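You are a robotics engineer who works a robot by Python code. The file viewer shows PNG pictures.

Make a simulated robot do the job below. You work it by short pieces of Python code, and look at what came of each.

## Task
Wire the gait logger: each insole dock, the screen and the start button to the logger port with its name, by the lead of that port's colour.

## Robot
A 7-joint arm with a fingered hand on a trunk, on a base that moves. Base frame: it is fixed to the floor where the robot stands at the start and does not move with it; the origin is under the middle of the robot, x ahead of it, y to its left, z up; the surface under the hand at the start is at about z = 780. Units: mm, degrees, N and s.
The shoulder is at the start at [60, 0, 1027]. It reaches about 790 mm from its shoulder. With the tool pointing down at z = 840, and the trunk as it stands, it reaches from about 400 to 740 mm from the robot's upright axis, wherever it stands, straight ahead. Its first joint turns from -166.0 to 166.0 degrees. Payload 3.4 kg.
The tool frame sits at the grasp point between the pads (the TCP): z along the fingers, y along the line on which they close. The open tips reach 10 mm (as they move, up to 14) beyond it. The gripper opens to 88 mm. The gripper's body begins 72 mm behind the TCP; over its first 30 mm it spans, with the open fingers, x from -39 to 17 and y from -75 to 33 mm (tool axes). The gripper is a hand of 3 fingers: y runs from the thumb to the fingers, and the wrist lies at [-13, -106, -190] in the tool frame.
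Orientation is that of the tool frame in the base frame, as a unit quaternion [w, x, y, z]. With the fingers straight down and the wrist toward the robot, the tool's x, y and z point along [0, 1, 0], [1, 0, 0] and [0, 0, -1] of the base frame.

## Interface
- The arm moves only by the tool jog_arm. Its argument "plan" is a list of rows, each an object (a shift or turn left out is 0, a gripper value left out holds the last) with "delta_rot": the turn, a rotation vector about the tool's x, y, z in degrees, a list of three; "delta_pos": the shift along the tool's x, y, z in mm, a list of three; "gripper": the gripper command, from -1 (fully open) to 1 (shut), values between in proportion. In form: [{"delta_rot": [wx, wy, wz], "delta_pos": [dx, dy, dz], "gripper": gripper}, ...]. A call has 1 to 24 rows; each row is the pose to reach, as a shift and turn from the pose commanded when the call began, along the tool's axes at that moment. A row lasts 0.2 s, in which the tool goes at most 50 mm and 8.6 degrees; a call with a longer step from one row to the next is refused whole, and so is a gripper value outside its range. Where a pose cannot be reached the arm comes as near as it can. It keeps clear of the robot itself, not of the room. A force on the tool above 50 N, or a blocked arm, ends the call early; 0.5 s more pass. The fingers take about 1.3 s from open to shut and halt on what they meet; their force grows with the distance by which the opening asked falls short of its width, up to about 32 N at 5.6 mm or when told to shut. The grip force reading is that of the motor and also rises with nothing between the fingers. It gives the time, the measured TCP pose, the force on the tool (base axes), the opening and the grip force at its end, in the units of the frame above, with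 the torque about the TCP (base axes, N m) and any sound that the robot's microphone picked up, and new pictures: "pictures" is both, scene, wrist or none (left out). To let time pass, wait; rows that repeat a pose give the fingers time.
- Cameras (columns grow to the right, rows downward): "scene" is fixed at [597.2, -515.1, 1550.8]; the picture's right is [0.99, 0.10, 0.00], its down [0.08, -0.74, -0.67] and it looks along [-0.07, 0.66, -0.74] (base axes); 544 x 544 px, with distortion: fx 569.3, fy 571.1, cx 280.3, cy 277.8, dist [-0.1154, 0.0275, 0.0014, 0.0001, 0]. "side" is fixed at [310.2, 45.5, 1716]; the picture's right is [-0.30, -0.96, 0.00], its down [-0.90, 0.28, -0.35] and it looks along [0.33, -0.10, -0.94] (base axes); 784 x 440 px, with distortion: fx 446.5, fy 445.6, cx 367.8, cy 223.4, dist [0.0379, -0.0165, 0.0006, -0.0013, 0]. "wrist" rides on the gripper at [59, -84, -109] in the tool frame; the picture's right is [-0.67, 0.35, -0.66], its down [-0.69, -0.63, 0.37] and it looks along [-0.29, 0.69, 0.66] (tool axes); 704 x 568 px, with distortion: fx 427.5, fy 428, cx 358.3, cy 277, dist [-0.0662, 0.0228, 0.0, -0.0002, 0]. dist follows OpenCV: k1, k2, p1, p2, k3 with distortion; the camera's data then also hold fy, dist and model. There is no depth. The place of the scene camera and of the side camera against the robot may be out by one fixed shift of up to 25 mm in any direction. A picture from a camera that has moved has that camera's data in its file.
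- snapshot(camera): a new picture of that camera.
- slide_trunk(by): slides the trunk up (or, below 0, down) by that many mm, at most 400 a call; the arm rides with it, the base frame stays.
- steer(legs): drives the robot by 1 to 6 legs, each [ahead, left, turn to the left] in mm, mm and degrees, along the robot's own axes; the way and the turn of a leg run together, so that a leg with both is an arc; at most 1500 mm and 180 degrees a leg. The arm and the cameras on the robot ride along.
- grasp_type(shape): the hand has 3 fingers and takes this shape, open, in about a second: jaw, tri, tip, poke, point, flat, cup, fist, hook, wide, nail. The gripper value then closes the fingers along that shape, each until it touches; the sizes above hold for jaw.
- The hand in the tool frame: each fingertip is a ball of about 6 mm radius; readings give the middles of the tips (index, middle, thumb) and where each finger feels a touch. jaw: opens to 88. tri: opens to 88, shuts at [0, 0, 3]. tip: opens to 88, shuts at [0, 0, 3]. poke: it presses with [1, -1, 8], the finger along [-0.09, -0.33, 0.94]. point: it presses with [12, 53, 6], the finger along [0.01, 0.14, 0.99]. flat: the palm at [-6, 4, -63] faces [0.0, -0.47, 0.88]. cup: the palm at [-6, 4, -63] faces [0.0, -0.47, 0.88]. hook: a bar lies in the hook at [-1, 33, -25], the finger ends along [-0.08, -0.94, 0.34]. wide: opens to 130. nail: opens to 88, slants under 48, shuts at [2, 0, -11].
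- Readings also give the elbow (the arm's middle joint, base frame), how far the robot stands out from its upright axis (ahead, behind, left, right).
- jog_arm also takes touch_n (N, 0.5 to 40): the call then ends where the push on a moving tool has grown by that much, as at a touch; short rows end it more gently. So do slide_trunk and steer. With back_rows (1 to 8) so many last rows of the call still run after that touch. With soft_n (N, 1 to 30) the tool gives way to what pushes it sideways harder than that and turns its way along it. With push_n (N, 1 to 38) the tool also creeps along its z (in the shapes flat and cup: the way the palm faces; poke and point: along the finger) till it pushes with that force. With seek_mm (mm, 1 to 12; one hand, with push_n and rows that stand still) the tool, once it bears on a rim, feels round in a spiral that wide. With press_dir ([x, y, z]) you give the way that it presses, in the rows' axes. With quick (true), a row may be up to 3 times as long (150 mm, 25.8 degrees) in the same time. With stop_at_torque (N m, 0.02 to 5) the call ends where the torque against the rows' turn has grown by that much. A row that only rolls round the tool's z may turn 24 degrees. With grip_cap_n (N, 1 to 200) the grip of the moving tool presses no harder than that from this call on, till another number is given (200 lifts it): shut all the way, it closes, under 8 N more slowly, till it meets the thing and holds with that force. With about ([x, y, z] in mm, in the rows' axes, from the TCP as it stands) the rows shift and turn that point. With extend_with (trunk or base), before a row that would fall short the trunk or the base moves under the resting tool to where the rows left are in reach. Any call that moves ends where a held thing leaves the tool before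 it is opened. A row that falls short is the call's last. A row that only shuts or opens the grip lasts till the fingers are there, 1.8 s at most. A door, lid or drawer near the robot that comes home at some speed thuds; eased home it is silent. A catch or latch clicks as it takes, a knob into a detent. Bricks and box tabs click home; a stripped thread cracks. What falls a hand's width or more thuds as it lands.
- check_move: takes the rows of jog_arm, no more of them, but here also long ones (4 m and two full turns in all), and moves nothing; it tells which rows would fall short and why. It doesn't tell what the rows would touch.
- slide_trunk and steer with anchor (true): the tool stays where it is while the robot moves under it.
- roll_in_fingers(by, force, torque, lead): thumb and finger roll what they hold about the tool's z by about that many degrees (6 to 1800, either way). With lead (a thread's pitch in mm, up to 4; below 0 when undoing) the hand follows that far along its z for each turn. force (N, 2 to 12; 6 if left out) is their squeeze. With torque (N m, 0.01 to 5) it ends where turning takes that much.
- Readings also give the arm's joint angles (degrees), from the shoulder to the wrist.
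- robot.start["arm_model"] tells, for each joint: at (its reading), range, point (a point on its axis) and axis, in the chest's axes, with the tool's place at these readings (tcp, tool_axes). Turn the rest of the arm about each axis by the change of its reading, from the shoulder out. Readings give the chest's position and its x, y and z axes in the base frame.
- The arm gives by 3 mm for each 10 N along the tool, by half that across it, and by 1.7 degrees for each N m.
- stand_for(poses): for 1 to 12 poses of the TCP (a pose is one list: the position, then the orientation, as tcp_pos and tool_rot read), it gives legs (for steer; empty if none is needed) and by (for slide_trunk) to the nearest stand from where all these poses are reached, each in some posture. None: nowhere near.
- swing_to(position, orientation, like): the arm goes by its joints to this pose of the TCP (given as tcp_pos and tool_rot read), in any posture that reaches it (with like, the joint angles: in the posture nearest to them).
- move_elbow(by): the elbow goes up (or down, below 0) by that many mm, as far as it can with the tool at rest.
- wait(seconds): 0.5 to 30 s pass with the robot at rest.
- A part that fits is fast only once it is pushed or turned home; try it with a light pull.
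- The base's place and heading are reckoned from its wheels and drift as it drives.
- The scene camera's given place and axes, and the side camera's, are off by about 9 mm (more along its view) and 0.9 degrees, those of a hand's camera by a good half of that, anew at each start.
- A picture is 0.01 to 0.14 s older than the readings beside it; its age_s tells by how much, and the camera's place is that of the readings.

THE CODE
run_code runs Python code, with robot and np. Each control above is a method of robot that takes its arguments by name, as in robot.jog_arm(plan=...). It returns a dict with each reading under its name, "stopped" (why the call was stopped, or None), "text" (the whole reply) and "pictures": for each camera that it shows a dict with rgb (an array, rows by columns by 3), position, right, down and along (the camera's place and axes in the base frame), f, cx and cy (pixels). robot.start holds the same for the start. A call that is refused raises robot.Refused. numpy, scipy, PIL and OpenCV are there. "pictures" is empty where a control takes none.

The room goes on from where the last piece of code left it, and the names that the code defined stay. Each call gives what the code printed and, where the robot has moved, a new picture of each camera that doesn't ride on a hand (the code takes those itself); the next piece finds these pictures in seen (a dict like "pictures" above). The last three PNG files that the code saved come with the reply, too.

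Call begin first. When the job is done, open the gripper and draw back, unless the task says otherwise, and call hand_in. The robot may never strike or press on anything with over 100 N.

Request:
begin()

```text
The code runs in /workdir/runs/start0.
time_s: 0.0
tcp_pos: [421.1, 198.9, 1141.9]
tool_rot: [0.0, 0.707, 0.708, 0.0]
ft_force: [-1.1, 0.4, -0.1]
torque: [0.01, -0.01, -0.01]
gripper_width: 87.4
finger_force: 0.0
shape: jaw
fingertips: [[4.7, 48.9, 2.3], [-8.4, 50.3, 2.9], [0.4, -49.7, 0.9]]
joint angles: [-33.0, -6.2, 2.7, 94.6, -23.1, 62.1, 41.3]
elbow: [63.0, 5.0, 1292.4]
trunk travel left (down, up): [-500.0, 90.0]
robot x, y, heading: [1.1, -0.5, 0.1]
stands out: [485.0, 245.0, 276.0, 236.0]
chest position: [-1.1, 1.3, 1025.7]
chest axes: [[1.0, 0.0, 0.0006], [0.0, 1.0, -0.0008], [-0.0006, 0.0008, 1.0]]
at 0 s; pictures: scene, side
```

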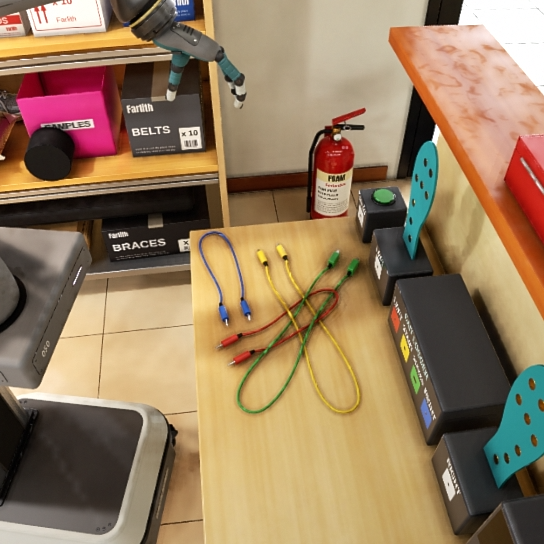

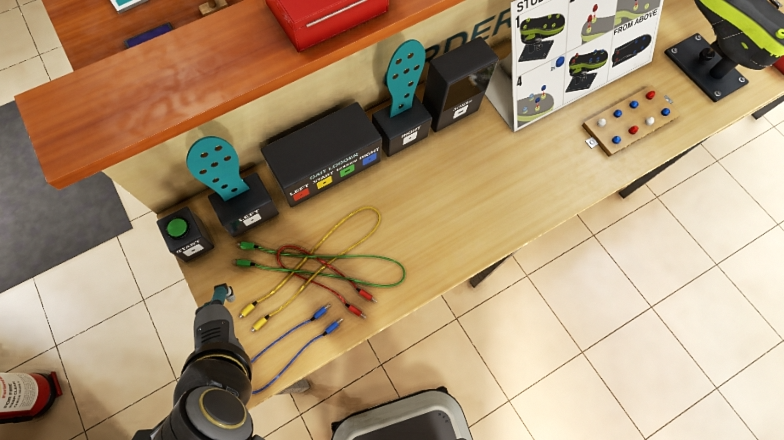

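```python
import numpy as np, cv2
from PIL import Image
print(robot.start.keys())
for k,v in robot.start.items():
    if k not in('pictures',): print(k, v)
for c,p in robot.start['pictures'].items():
    print(c,{k:(v if k!='rgb' else v.shape) for k,v in p.items()})
s=robot.start['pictures']['side']['rgb']
Image.fromarray(s[20:420,130:530]).resize((1400,1400),Image.BICUBIC).save('a.png')
s=robot.start['pictures']['scene']['rgb']
Image.fromarray(s[170:544,170:544]).resize((1400,1400),Image.BICUBIC).save('b.png')
w=robot.snapshot(camera='wrist')
print(w.keys())
p=w['pictures']['wrist']
print({k:(v if k!='rgb' else v.shape) for k,v in p.items()})
Image.fromarray(p['rgb']).save('c.png')
```

```text
dict_keys(['stopped', 'text', 'time_s', 'tcp_pos', 'tool_rot', 'ft_force', 'torque', 'gripper_width', 'finger_force', 'shape', 'fingertips', 'joint angles', 'elbow', 'trunk travel left (down, up)', 'robot x, y, heading', 'stands out', 'chest position', 'chest axes', 'pictures', 'arm_model'])
stopped None
text time_s: 0.0
tcp_pos: [421.1, 198.9, 1141.9]
tool_rot: [0.0, 0.707, 0.708, 0.0]
ft_force: [-1.1, 0.4, -0.1]
torque: [0.01, -0.01, -0.01]
gripper_width: 87.4
finger_force: 0.0
shape: jaw
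fingertips: [[4.7, 48.9, 2.3], [-8.4, 50.3, 2.9], [0.4, -49.7, 0.9]]
joint angles: [-33.0, -6.2, 2.7, 94.6, -23.1, 62.1, 41.3]
elbow: [63.0, 5.0, 1292.4]
trunk travel left (down, up): [-500.0, 90.0]
robot x, y, heading: [1.1, -0.5, 0.1]
stands out: [485.0, 245.0, 276.0, 236.0]
chest position: [-1.1, 1.3, 1025.7]
chest axes: [[1.0, 0.0, 0.0006], [0.0, 1.0, -0.0008], [-0.0006, 0.0008, 1.0]]
time_s 0.0
tcp_pos [421.1, 198.9, 1141.9]
tool_rot [0.0, 0.707, 0.708, 0.0]
ft_force [-1.1, 0.4, -0.1]
torque [0.01, -0.01, -0.01]
gripper_width 87.4
finger_force 0.0
shape jaw
fingertips [[4.7, 48.9, 2.3], [-8.4, 50.3, 2.9], [0.4, -49.7, 0.9]]
joint angles [-33.0, -6.2, 2.7, 94.6, -23.1, 62.1, 41.3]
elbow [63.0, 5.0, 1292.4]
trunk travel left (down, up) [-500.0, 90.0]
robot x, y, heading [1.1, -0.5, 0.1]
stands out [485.0, 245.0, 276.0, 236.0]
chest position [-1.1, 1.3, 1025.7]
chest axes [[1.0, 0.0, 0.0006], [0.0, 1.0, -0.0008], [-0.0006, 0.0008, 1.0]]
arm_model {'at': [-32.97, -6.19, 2.71, 94.65, -23.1, 62.14, 41.25], 'range': [[-164.0, 164.0], [-84.0, 118.0], [-147.0, 147.0], [2.0, 147.0], [-164.0, 164.0], [-115.0, 115.0], [-172.0, 172.0]], 'point': [[60.5, -0.7, -153.2], [60.6, -0.8, 0.3], [53.5, -5.4, 78.0], [64.8, 3.6, 262.9], [144.7, 61.1, 299.8], [316.2, 184.2, 305.4], [358.3, 184.3, 249.5]], 'axis': [[-0.0006, 0.0008, -1.0], [-0.5443, 0.8389, 0.001], [-0.0899, -0.0595, 0.9942], [-0.583, 0.8124, -0.0041], [0.8121, 0.5829, 0.0268], [-0.5268, 0.7521, -0.396], [0.6014, 0.0006, -0.799]], 'slides': [False, False, False, False, False, False, False], 'tcp': [422.0, 197.1, 115.6], 'tool_axes': [[-0.0001, 1.0, 0.0007], [1.0, 0.0001, -0.0005], [-0.0005, 0.0007, -1.0]]}
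scene {'position': array([ 597.2, -515.1, 1550.8]), 'right': array([0.9947, 0.1025, 0.    ]), 'down': array([ 0.0763, -0.7407, -0.6675]), 'along': array([-0.0684,  0.664 , -0.7446]), 'f': 569.3, 'cx': 280.3, 'cy': 277.8, 'fy': 571.1, 'dist': array([-1.154e-01,  2.750e-02,  1.400e-03,  1.000e-04,  0.000e+00]), 'model': 'radial', 'age_s': 0.076, 'rgb': (544, 544, 3)}
wrist {'position': array([ 336.1,  258.8, 1250.9]), 'right': array([ 0.3476, -0.6694,  0.6565]), 'down': array([-0.6295, -0.6856, -0.3657]), 'along': array([ 0.6949, -0.2862, -0.6597]), 'f': 427.5, 'cx': 358.3, 'cy': 277.0, 'fy': 428.0, 'dist': array([-0.0662,  0.0228,  0.    , -0.0002,  0.    ]), 'model': 'radial', 'age_s': 0.026, 'rgb': (568, 704, 3)}
side {'position': array([ 310.2,   45.5, 1716. ]), 'right': array([-0.2962, -0.9551,  0.    ]), 'down': array([-0.8956,  0.2777, -0.3475]), 'along': array([ 0.3319, -0.1029, -0.9377]), 'f': 446.5, 'cx': 367.8, 'cy': 223.4, 'fy': 445.6, 'dist': array([ 0.0379, -0.0165,  0.0006, -0.0013,  0.    ]), 'model': 'radial', 'age_s': 0.077, 'rgb': (440, 784, 3)}
dict_keys(['stopped', 'text', 'taken', 'pictures'])
{'position': array([ 336.1,  258.8, 1250.9]), 'right': array([ 0.3476, -0.6694,  0.6565]), 'down': array([-0.6295, -0.6856, -0.3657]), 'along': array([ 0.6949, -0.2862, -0.6597]), 'f': 427.5, 'cx': 358.3, 'cy': 277.0, 'fy': 428.0, 'dist': array([-0.0662,  0.0228,  0.    , -0.0002,  0.    ]), 'model': 'radial', 'age_s': 0.026, 'rgb': (568, 704, 3)}
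at 0 s; pictures: a.png, b.png, c.png
```

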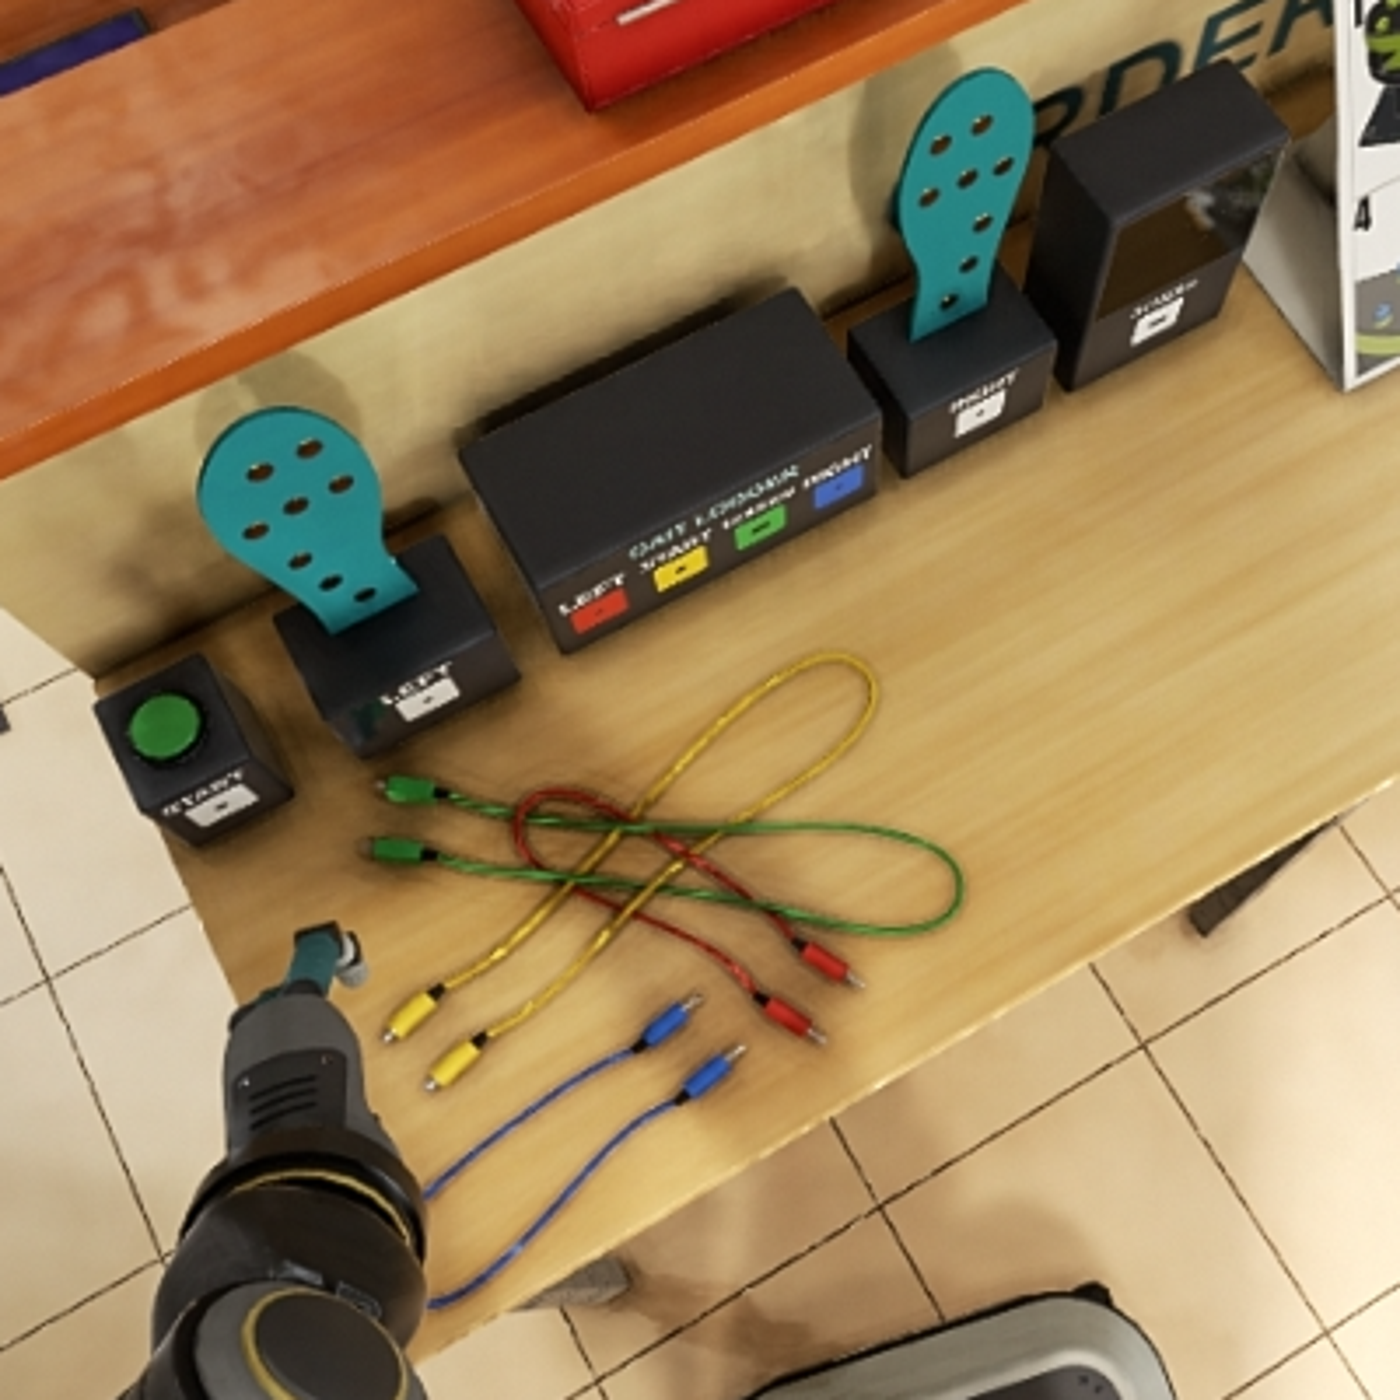

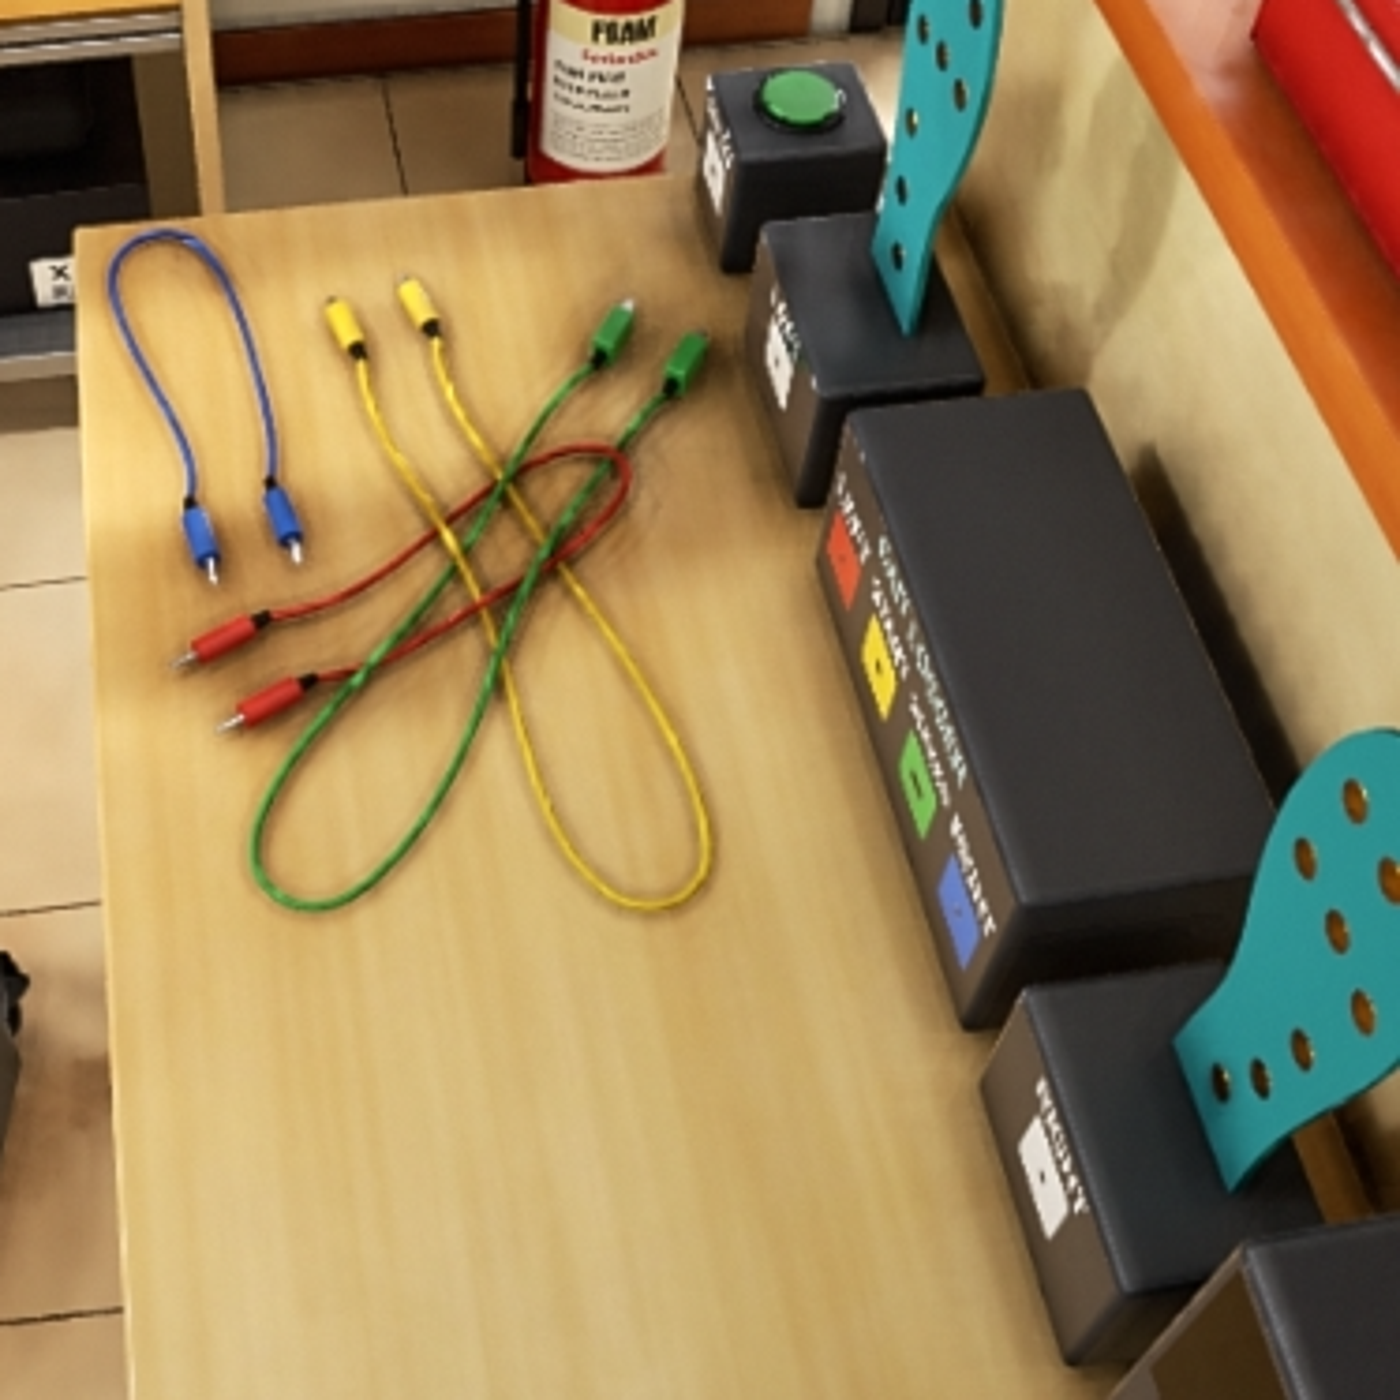

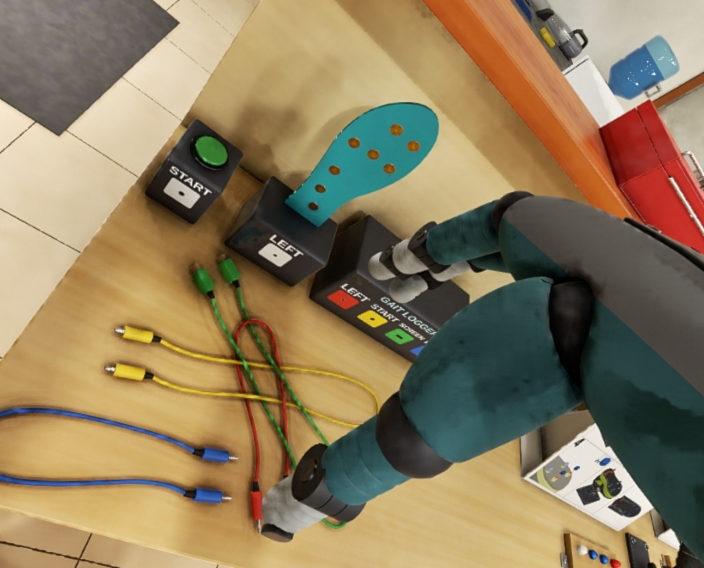

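```python
from scipy.spatial.transform import Rotation as Rot
import pickle,time
np.set_printoptions(precision=2,suppress=True,linewidth=160)
def Kof(p): return np.array([[p['f'],0,p['cx']],[0,p.get('fy',p['f']),p['cy']],[0,0,1.]])
def Rof(p): return np.array([p['right'],p['down'],p['along']],float)
def ray(p,uv):
    n=cv2.undistortPointsIter(np.array([[uv]],float),Kof(p),np.array(p['dist'],float),None,None,(3,50,1e-9))[0,0]
    d=Rof(p).T@np.array([n[0],n[1],1.]); return np.array(p['position'],float),d/np.linalg.norm(d)
def proj(p,X):
    X=np.atleast_2d(np.array(X,float)); Xc=(X-p['position'])@Rof(p).T
    uv,_=cv2.projectPoints(Xc,np.zeros(3),np.zeros(3),Kof(p),np.array(p['dist'],float)); return uv[:,0].squeeze()
def onz(p,uv,z):
    o,d=ray(p,uv); return o+d*(z-o[2])/d[2]
def tri(obs):
    A=np.zeros((3,3));b=np.zeros(3);rs=[]
    for p,uv in obs:
        o,d=ray(p,uv);M=np.eye(3)-np.outer(d,d);A+=M;b+=M@o;rs.append((o,M))
    X=np.linalg.solve(A,b); return X,np.array([np.linalg.norm(M@(X-o)) for o,M in rs])
S0=robot.start['pictures']
sd=lambda u,v:(130+u/3.5-0.5,20+v/3.5-0.5)
sc=lambda u,v:(170+u*374/1400-0.5,170+v*374/1400-0.5)
pts={'START':((222,806),(714,168),(181,193)),'LEFT':((427,698),(778,362),(275,255)),'Lred':((599,611),(842,560),(343,299)),'Lyel':((681,569),(879,668),(372,319)),'Lgrn':((761,527),(917,783),(399,337)),'Lblu':((839,487),(958,910),None),'RIGHT':((980,413),(1043,1176),None),
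'g1':((410,790),(686,362),(229,270)),'g2':((397,850),(613,334),(203,280)),'y1':((412,1015),(417,302),(139,335)),'y2':((455,1063),(343,322),(130,372)),'b1':((665,1024),(282,515),(215,456)),'b2':((708,1075),(200,535),(208,496)),'r1':((825,961),(270,701),None),'r2':((790,1018),(223,638),(257,504))}
for k,(a,b,c) in pts.items():
    obs=[(S0['side'],sd(*a)),(S0['scene'],sc(*b))]
    print(k,*tri(obs), *(tri(obs+[(S0['wrist'],c)]) if c else ''))
print(onz(S0['side'],sd(1157,322),825))
for n,uv in dict(e1=(400,1370),e2=(1400,780),e3=(100,690),e4=(240,1000)).items(): print(n,onz(S0['side'],sd(*uv),780))
```

```text
START [669.56 306.41 830.98] [4.93 4.93] [672.37 317.48 820.12] [8.69 6.27 6.87]
LEFT [701.55 178.49 827.49] [5.8 5.8] [704.86 185.92 818.88] [7.28 7.52 5.65]
Lred [728.02  65.29 825.75] [5.5 5.5] [731.97  70.85 819.06] [5.73 8.04 6.29]
Lyel [741.3    9.33 826.02] [4.94 4.94] [745.23  14.15 819.05] [5.42 7.23 5.63]
Lgrn [753.87 -46.6  828.08] [4.78 4.78] [758.04 -42.2  820.37] [5.55 6.97 5.39]
Lblu [ 766.77 -102.15  828.12] [4.55 4.55]
RIGHT [ 790.95 -205.66  829.09] [4.5 4.5]
g1 [660.98 206.53 792.72] [5.4 5.4] [663.7  214.37 783.25] [7.32 6.93 5.45]
g2 [625.09 221.48 793.29] [5.9 5.9] [627.29 229.67 783.37] [7.85 7.28 5.41]
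y1 [525.68 233.78 792.03] [4.9 4.9] [526.19 240.68 783.28] [6.82 5.72 4.21]
y2 [490.81 215.54 792.69] [5.05 5.05] [490.89 222.18 783.83] [6.94 5.8  4.08]
b1 [477.37  94.39 788.05] [4.72 4.72] [476.95  98.1  781.05] [6.13 4.83 2.74]
b2 [441.68  78.2  788.67] [4.45 4.45] [441.02  81.72 781.82] [5.82 4.63 2.68]
r1 [486.05  -6.29 785.8 ] [4.14 4.14]
r2 [460.22  23.65 786.35] [3.57 3.57] [460.6   26.6  780.31] [4.13 4.61 2.63]
[ 828.8  -341.38  825.  ]
e1 [344.88 283.5  780.  ]
e2 [ 494.08 -382.88  780.  ]
e3 [795.39 384.2  780.  ]
e4 [572.45 333.4  780.  ]
at 0 s; pictures: none, as the robot has not moved
```

```python
from scipy.optimize import least_squares
def q2R(q): return Rot.from_quat([q[1],q[2],q[3],q[0]]).as_matrix()
def R2q(R): x=Rot.from_matrix(R).as_quat(); return [float(x[3]),float(x[0]),float(x[1]),float(x[2])]
def Rz(a): return Rot.from_euler('z',a,degrees=True).as_matrix()
def Ry(a): return Rot.from_euler('y',a,degrees=True).as_matrix()
def Rx(a): return Rot.from_euler('x',a,degrees=True).as_matrix()
ST={'last':robot.start}
def upd(r):
    if 'tcp_pos' in r: ST['last']=r
    return r
def pose():
    r=ST['last']; return np.array(r['tcp_pos'],float),q2R(r['tool_rot'])
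def brief(r=None):
    r=r or ST['last']
    print('t',r['time_s'],'tcp',r['tcp_pos'],'F',r['ft_force'],'T',r['torque'],'w',r['gripper_width'],'ff',r['finger_force'],'q',r['joint angles'],'STOP:' if r['stopped'] else '',r['stopped'] or '')
def rows_to(P,R,step=30,rstep=6,P0=None,R0=None):
    if P0 is None: P0,R0=pose()
    d=R0.T@(np.array(P,float)-P0); w=Rot.from_matrix(R0.T@R).as_rotvec(degrees=True)
    n=int(max(1,np.ceil(np.linalg.norm(d)/step),np.ceil(np.linalg.norm(w)/rstep)))
    return [dict(delta_pos=(d*i/n).tolist(),delta_rot=(w*i/n).tolist()) for i in range(1,n+1)]
def goto(P,R=None,step=30,rstep=6,check=True,verbose=True,**kw):
    if R is None: R=pose()[1]
    for it in range(10):
        rows=rows_to(P,R,step,rstep)
        more=len(rows)>24
        rows=rows[:24]
        r=upd(robot.jog_arm(plan=rows,**kw))
        if r['stopped'] or not more: break
    p,Rm=pose()
    e=np.linalg.norm(p-P); er=np.degrees(Rot.from_matrix(Rm.T@R).magnitude())
    if verbose or r['stopped'] or e>3 or er>2: brief(r); print('   err %.1f mm %.1f deg'%(e,er))
    return r
AM=robot.start['arm_model']
aP=np.array(AM['point']);aA=np.array(AM['axis']);aA/=np.linalg.norm(aA,axis=1)[:,None];a0=np.array(AM['at']);aR=np.array(AM['range'])
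def fk(q,full=False):
    R=np.eye(3);t=np.zeros(3);pts=[]
    for i in range(7):
        pts.append(R@aP[i]+t)
        Ri=Rot.from_rotvec(aA[i]*np.radians(q[i]-a0[i])).as_matrix()
        t=t+R@(aP[i]-Ri@aP[i]);R=R@Ri
    P=R@np.array(AM['tcp'])+t;Rt=R@np.array(AM['tool_axes']).T
    return (P,Rt,np.array(pts)) if full else (P,Rt)
print(fk(np.zeros(7),True))
IM={}
def snap(name,cam='wrist',save=None):
    p=robot.snapshot(camera=cam)['pictures'][cam]
    p=dict(p);p['tcp'],p['Rt']=pose();p['base']=ST['last']['robot x, y, heading'];IM[name]=p
    if save: Image.fromarray(p['rgb']).save(save)
    return p
def crop(p,c,r,fn=None,size=900,grid=10):
    u0=int(round(c[0]-r));v0=int(round(c[1]-r));k=size/(2*r)
    M=np.array([[k,0,-k*u0+ (k-1)/2],[0,k,-k*v0+(k-1)/2]])
    im=cv2.warpAffine(p['rgb'],M,(size,size),flags=cv2.INTER_CUBIC)
    if grid:
        for u in range((u0//grid+1)*grid,u0+2*r,grid):
            x=int(k*(u-u0)+(k-1)/2);cv2.line(im,(x,0),(x,8),(255,255,0),1);cv2.putText(im,str(u),(x-14,22),0,0.42,(255,255,0),1,cv2.LINE_AA)
        for v in range((v0//grid+1)*grid,v0+2*r,grid):
            y=int(k*(v-v0)+(k-1)/2);cv2.line(im,(0,y),(8,y),(255,255,0),1);cv2.putText(im,str(v),(10,y+4),0,0.42,(255,255,0),1,cv2.LINE_AA)
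    if fn: Image.fromarray(im).save(fn)
    return im
R0=q2R(robot.start['tool_rot'])
goto([520,180,950],R0)
snap('v1',save='a.png')
goto([620,60,900],R0)
snap('v2',save='b.png')
print(ST['last']['text'])
```

```text
(array([ 90.65,  11.36, 786.57]), array([[ 0. , -0.8,  0.6],
       [ 1. , -0. , -0. ],
       [ 0. ,  0.6,  0.8]]), array([[  60.5 ,   -0.7 , -153.2 ],
       [  60.61,   -0.81,    0.3 ],
       [  60.62,   -0.79,   78.46],
       [  94.98,   -0.97,  260.71],
       [  60.79,   -1.06,  360.12],
       [  60.96,   -1.21,  571.3 ],
       [  60.94,   -1.23,  641.28]]))
t 2.9 tcp [521.4, 178.4, 950.8] F [-0.2, 0.8, 0.3] T [-0.03, -0.02, -0.03] w 87.5 ff 0.0 q [-27.3, 16.5, -2.6, 103.8, -30.2, 28.9, 47.6]  
   err 2.3 mm 0.1 deg
t 4.5 tcp [618.1, 60.3, 899.5] F [-0.7, 0.0, 0.5] T [-0.01, 0.01, 0.02] w 87.5 ff 0.1 q [-1.8, 34.0, 5.5, 87.9, -16.9, 22.2, 18.9]  
   err 2.0 mm 0.1 deg
time_s: 4.5
tcp_pos: [618.1, 60.3, 899.5]
tool_rot: [0.0, 0.707, 0.708, -0.001]
ft_force: [-0.7, 0.0, 0.5]
torque: [-0.01, 0.01, 0.02]
gripper_width: 87.5
finger_force: 0.1
shape: jaw
fingertips: [[4.7, 48.9, 2.3], [-8.4, 50.3, 2.9], [0.4, -49.7, 0.9]]
joint angles: [-1.8, 34.0, 5.5, 87.9, -16.9, 22.2, 18.9]
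elbow: [233.6, 8.9, 1226.7]
joints allow a turn about the tool's z of: [90.0, -80.0]
trunk travel left (down, up): [-500.0, 90.0]
robot x, y, heading: [1.1, -0.5, 0.1]
stands out: [683.0, 245.0, 238.0, 237.0]
chest position: [-0.8, 1.0, 1026.6]
chest axes: [[1.0, 0.0, 0.0], [0.0, 1.0, -0.0006], [0.0, 0.0006, 1.0]]
at 5 s; pictures: scene, side, a.png, b.png
```

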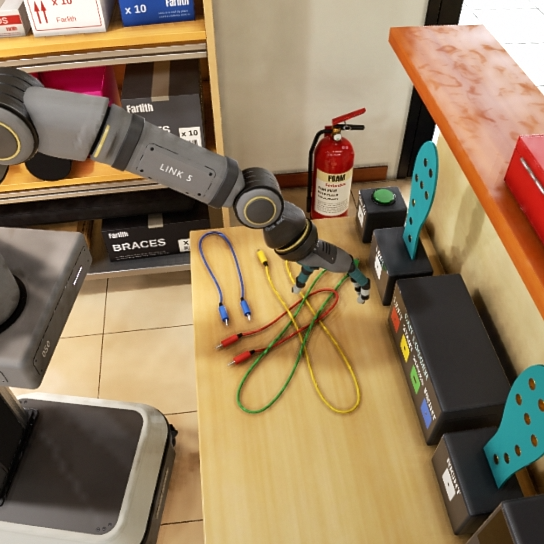

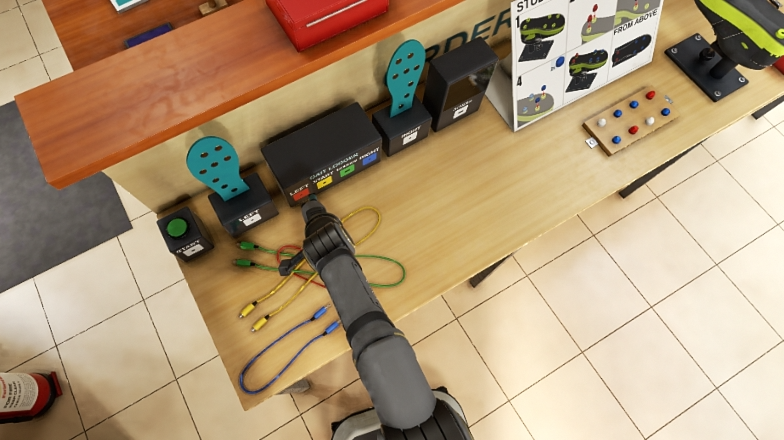

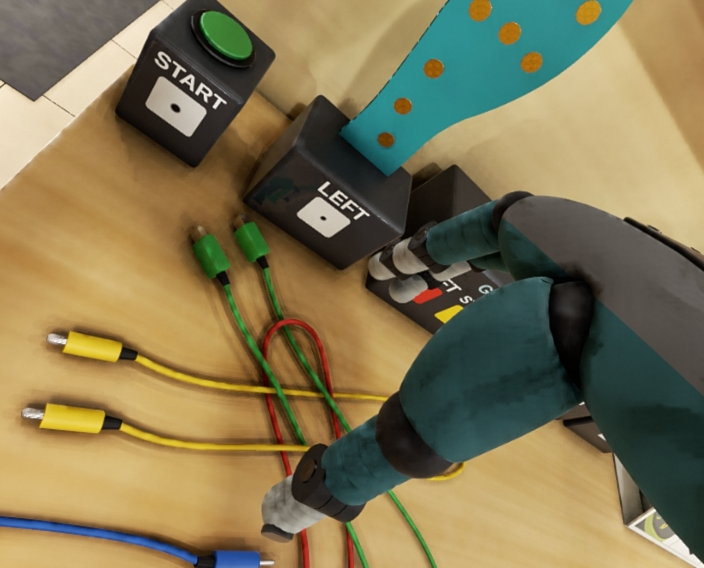

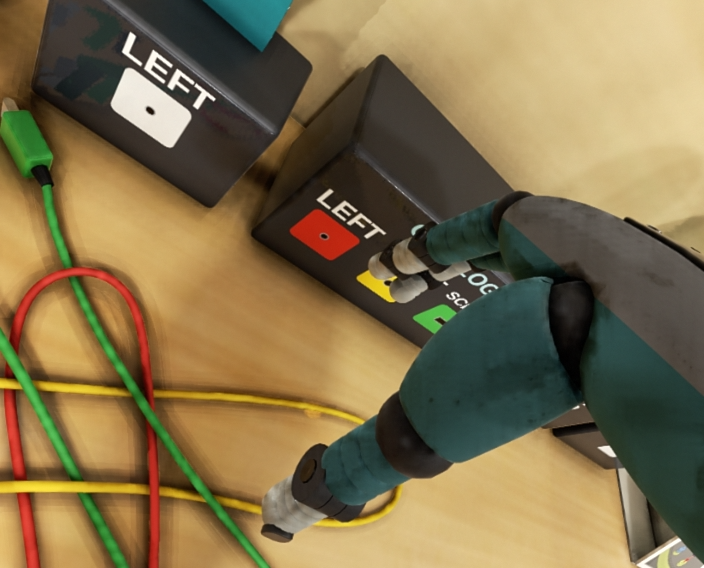

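```python
goto([630,-50,900],R0)
snap('v3',save='a.png')
goto([650,-160,910],R0)
snap('v4',save='b.png')
goto([660,-290,920],Rz(-5)@R0)
snap('v5',save='c.png')
```

```text
t 5.9 tcp [631.6, -50.2, 899.9] F [0.2, -0.1, -0.9] T [-0.01, -0.03, 0.03] w 87.5 ff 0.0 q [19.3, 37.6, 16.3, 83.3, -10.2, 23.7, -1.7]  
   err 1.6 mm 0.0 deg
t 7.1 tcp [648.2, -159.9, 910.5] F [0.7, 0.8, 0.4] T [0.02, -0.04, -0.04] w 87.5 ff 0.1 q [33.1, 48.0, 23.0, 65.6, -6.3, 33.8, -18.5]  
   err 1.9 mm 0.1 deg
t 8.7 tcp [657.1, -282.7, 919.3] F [0.8, -0.6, -0.8] T [0.01, 0.0, 0.0] w 87.5 ff 0.1 q [33.2, 74.2, 19.9, 14.9, -2.4, 58.2, -28.1]  
   err 7.9 mm 0.6 deg
at 9 s; pictures: scene, side, a.png, b.png, c.png
```

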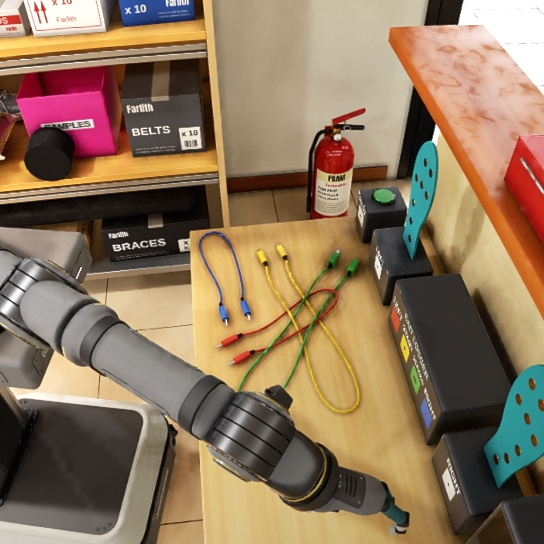

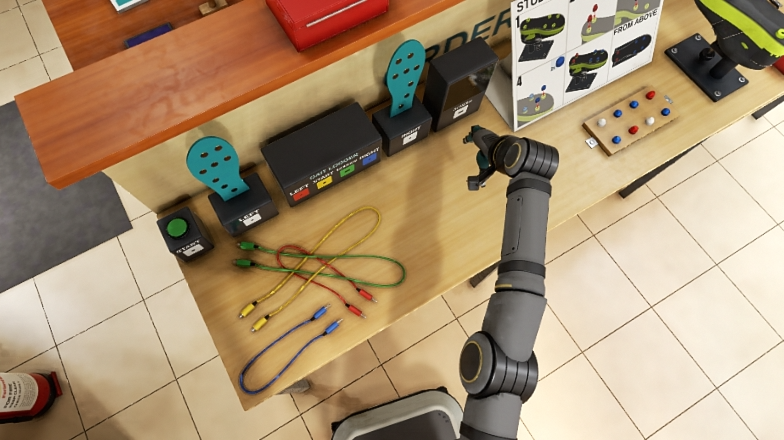

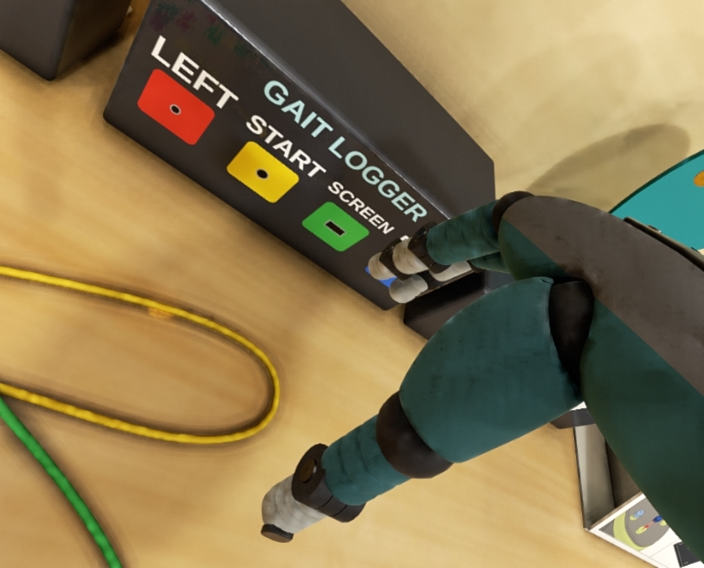

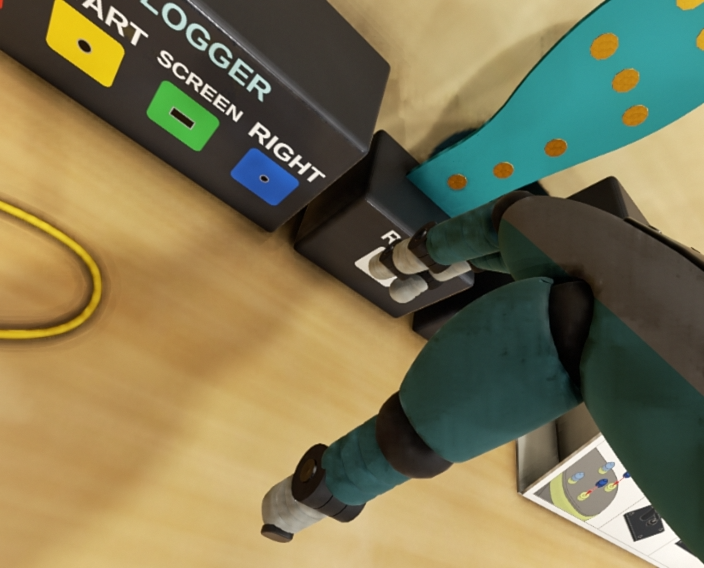

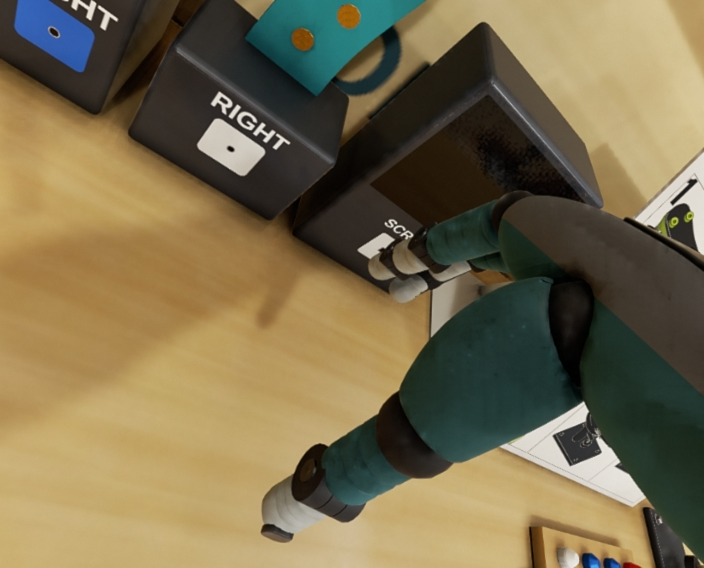

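```python
p=IM['v3']
camT=p['Rt'].T@(p['position']-p['tcp']); camR=Rof(p)@p['Rt']   # rows: right,down,along in tool frame
print(camT,camR)
for k in ['v1','v2','v4','v5']:
    p=IM[k];print(p['Rt'].T@(p['position']-p['tcp']),(Rof(p)@p['Rt'])[2]*100)
print(tri([(IM['v2'],(324,236)),(IM['v3'],(175,110))]),tri([(IM['v3'],(262,174)),(IM['v4'],(84,46))]),tri([(IM['v4'],(264,178)),(IM['v5'],(53,31))]),tri([(IM['v1'],(324,219)),(IM['v2'],(150,110))]))
U=Rz(13)[:,0];V=Rz(13)[:,1];Z=np.array([0,0,1.])
def look(target,R,uv=(220,170),dist=220):
    n=np.array([(uv[0]-358.3)/427.5,(uv[1]-277)/428,1]);n/=np.linalg.norm(n)
    return np.array(target)-R@(camT+camR.T@n*dist)
def ik(P,R,q0,chest=None,w=0.02):
    if chest is None:
        r=ST['last'];chest=(np.array(r['chest position']),np.array(r['chest axes']).T)
    Pc=chest[1].T@(np.array(P)-chest[0]);Rc=chest[1].T@R
    def f(q):
        p,Rt=fk(q);return np.r_[p-Pc,Rot.from_matrix(Rt.T@Rc).as_rotvec(degrees=True)*3,(q-q0)*w]
    q0=np.clip(np.array(q0,float),aR[:,0]+1,aR[:,1]-1)
    s=least_squares(f,q0,bounds=(aR[:,0],aR[:,1]),max_nfev=60);return s.x,np.linalg.norm(s.fun[:6])
tgt=np.array([745,14,820.])
cal=[]
for yaw,pit,rol,uv,d in [(0,0,0,(250,130),260),(30,0,0,(220,170),250),(55,0,0,(220,170),260),(30,0,25,(220,170),270),(10,-15,-25,(220,170),240),(-25,0,0,(220,170),260),(0,15,0,(180,150),280),(15,10,30,(200,200),280),(13,0,0,(130,280),260)]:
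    R=Rz(yaw)@Ry(pit)@Rx(rol)@R0
    P=look(tgt,R,uv,d)
    q,e=ik(P,R,[0,34,5,88,-17,22,19])
    print(yaw,pit,rol,P,'gap',(tgt-P)@U,q,round(e,1));cal.append((P,R))
```

```text
[  59.32  -85.32 -110.2 ] [[-0.67  0.35 -0.66]
 [-0.69 -0.63  0.37]
 [-0.29  0.7   0.66]]
[  59.17  -85.77 -109.26] [-28.57  69.54  65.94]
[  58.27  -83.77 -108.06] [-28.61  69.34  66.12]
[  58.94  -84.13 -110.  ] [-28.61  69.35  66.12]
[  59.46  -82.74 -109.58] [-28.52  69.52  65.98]
(array([729.  ,  73.93, 825.41]), array([0.13, 0.13])) (array([740.79,  17.43, 827.23]), array([0.53, 0.53])) (array([766.47, -94.79, 828.44]), array([0.39, 0.39])) (array([701.61, 188.4 , 825.05]), array([0.49, 0.49]))
0 0 0 [633.58 -74.08 877.19] gap 128.38066667696972 [ 23.88  41.66  19.19  82.16 -12.4   21.66  -3.5 ] 0.0
30 0 0 [ 712.27 -100.95  890.36] gap 57.74461807433018 [ 19.4   78.28  26.46  13.92   1.71  60.56 -50.37] 10.6
55 0 0 [ 760.78 -110.17  897.58] gap 12.559349887902808 [ 21.29  79.73  36.16  13.81   0.21  59.04 -75.11] 68.0
30 0 25 [ 715.3  -133.59  860.89] gap 62.134969078033066 [ 25.41  83.05  16.74  13.81  28.2   64.78 -51.14] 55.3
10 -15 -25 [654.75 -50.49 888.4 ] gap 102.4463279370095 [-24.54  41.59 -32.85  95.39 -12.06  -7.36   7.11] 0.0
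-25 0 0 [625.46 -23.1  897.58] gap 124.82411467267225 [ -9.91  36.29 -11.61  85.31 -20.88  27.05  43.44] 0.0
0 15 0 [674.81 -94.64 937.48] gap 92.83403880889576 [12.2  70.51 11.01 14.11 -6.74 72.52 -9.88] 5.3
15 10 30 [ 699.56 -126.51  886.26] gap 75.88331856853112 [ 24.35  79.91  13.61  13.71  24.92  68.11 -28.78] 41.9
13 0 0 [732.19 -65.79 942.03] gap 30.425562943577617 [ 12.07  72.71  16.13  13.95  -0.77  57.24 -24.85] 9.1
at 9 s; pictures: none, as the robot has not moved
```

```python
goto([560,-50,930],R0)
goto([500,0,870],R0)
snap('v6',save='a.png')
goto([570,130,860],R0)
snap('v7',save='b.png')
goto([610,200,870],Rz(20)@R0)
snap('v8',save='c.png')
```

```text
t 11.2 tcp [563.0, -50.3, 927.7] F [-0.3, 0.3, -0.1] T [0.02, 0.01, 0.0] w 87.5 ff 0.0 q [26.7, 21.6, 21.0, 102.8, -6.3, 20.2, -3.9]  
   err 3.8 mm 0.5 deg
t 13.3 tcp [500.5, 2.1, 868.5] F [-0.4, -0.9, 0.7] T [-0.01, 0.0, 0.01] w 87.5 ff 0.1 q [10.4, 15.6, 9.1, 122.9, -12.1, 4.7, 9.2]  
   err 2.6 mm 0.2 deg
t 15.2 tcp [569.2, 129.4, 861.4] F [-0.4, 0.2, 0.1] T [-0.01, -0.01, 0.01] w 87.5 ff 0.0 q [-26.8, 32.0, -13.2, 100.0, -14.3, 13.6, 30.0]  
   err 1.7 mm 0.4 deg
t 16.7 tcp [610.4, 200.9, 871.7] F [-0.6, 0.1, -0.1] T [0.01, -0.01, 0.0] w 87.5 ff 0.0 q [-11.5, 42.0, 9.7, 80.7, -11.9, 20.9, 6.4]  
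   err 2.0 mm 0.2 deg
at 17 s; pictures: scene, side, a.png, b.png, c.png
```

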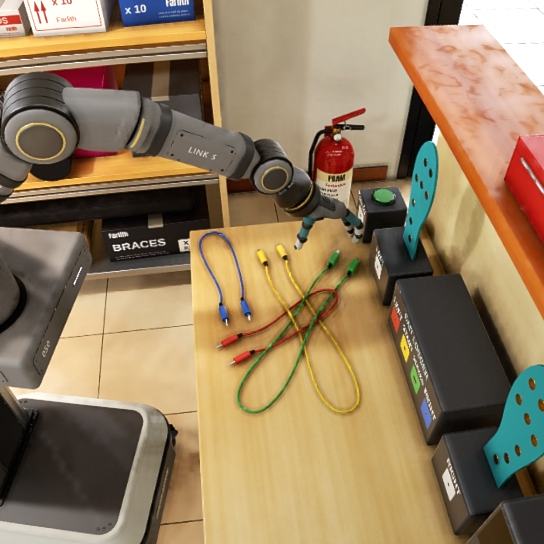

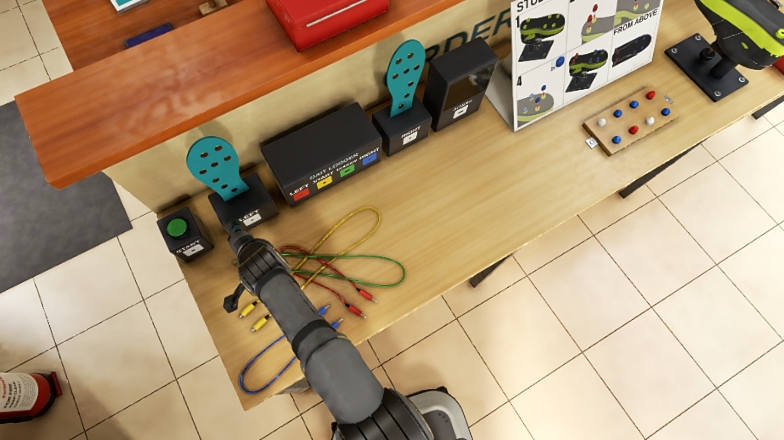

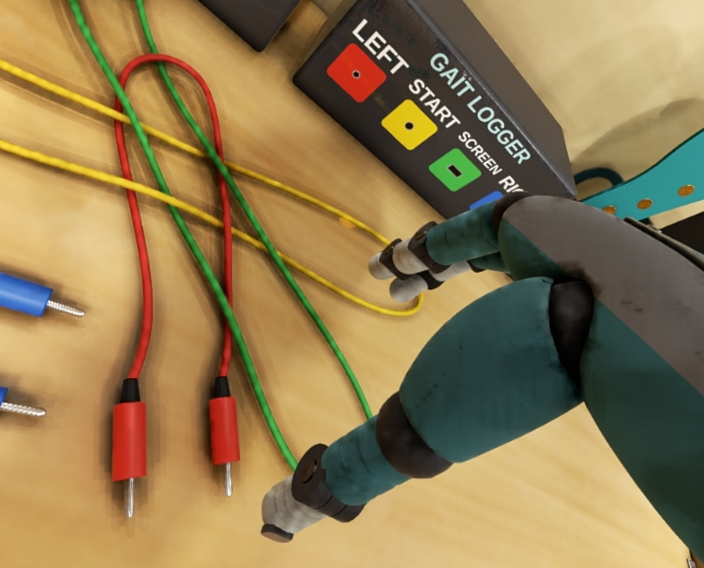

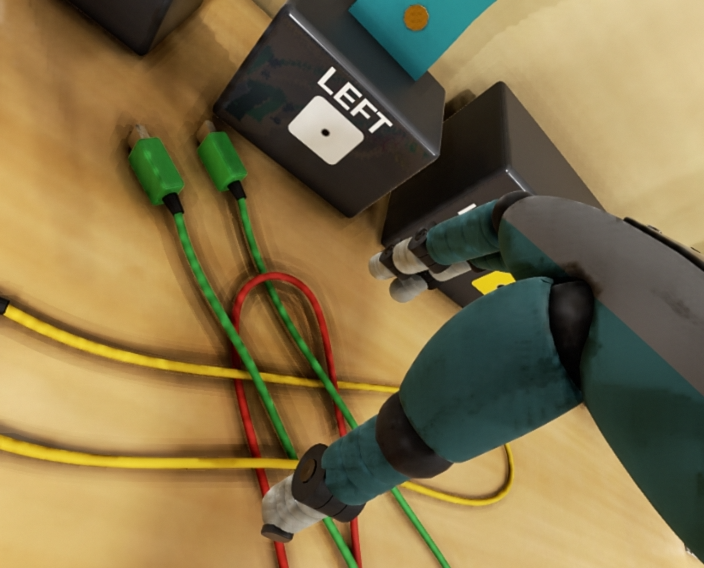

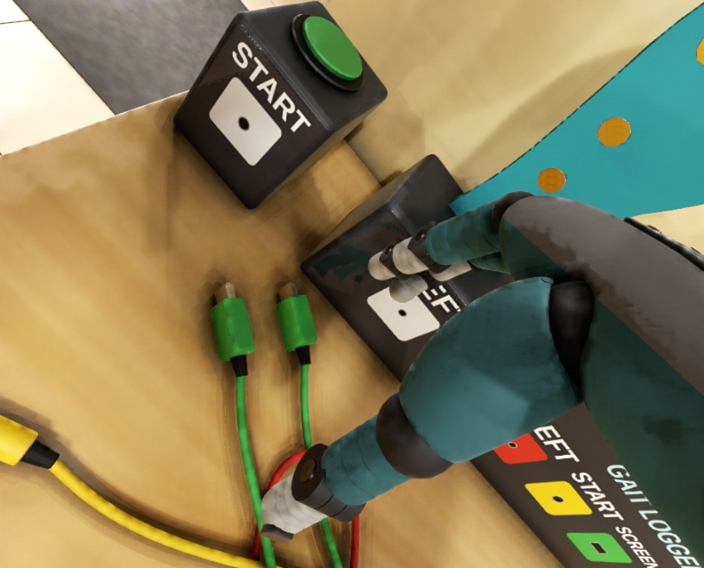

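```python
crop(IM['v8'],(262,325),70,'a.png')
crop(IM['v7'],(187,165),75,'b.png')
im=np.hstack([crop(IM['v4'],(182,115),40,size=600),crop(IM['v4'],(84,46),40,size=600)])
Image.fromarray(im).save('c.png')
```

```text
at 17 s; pictures: a.png, b.png, c.png
```

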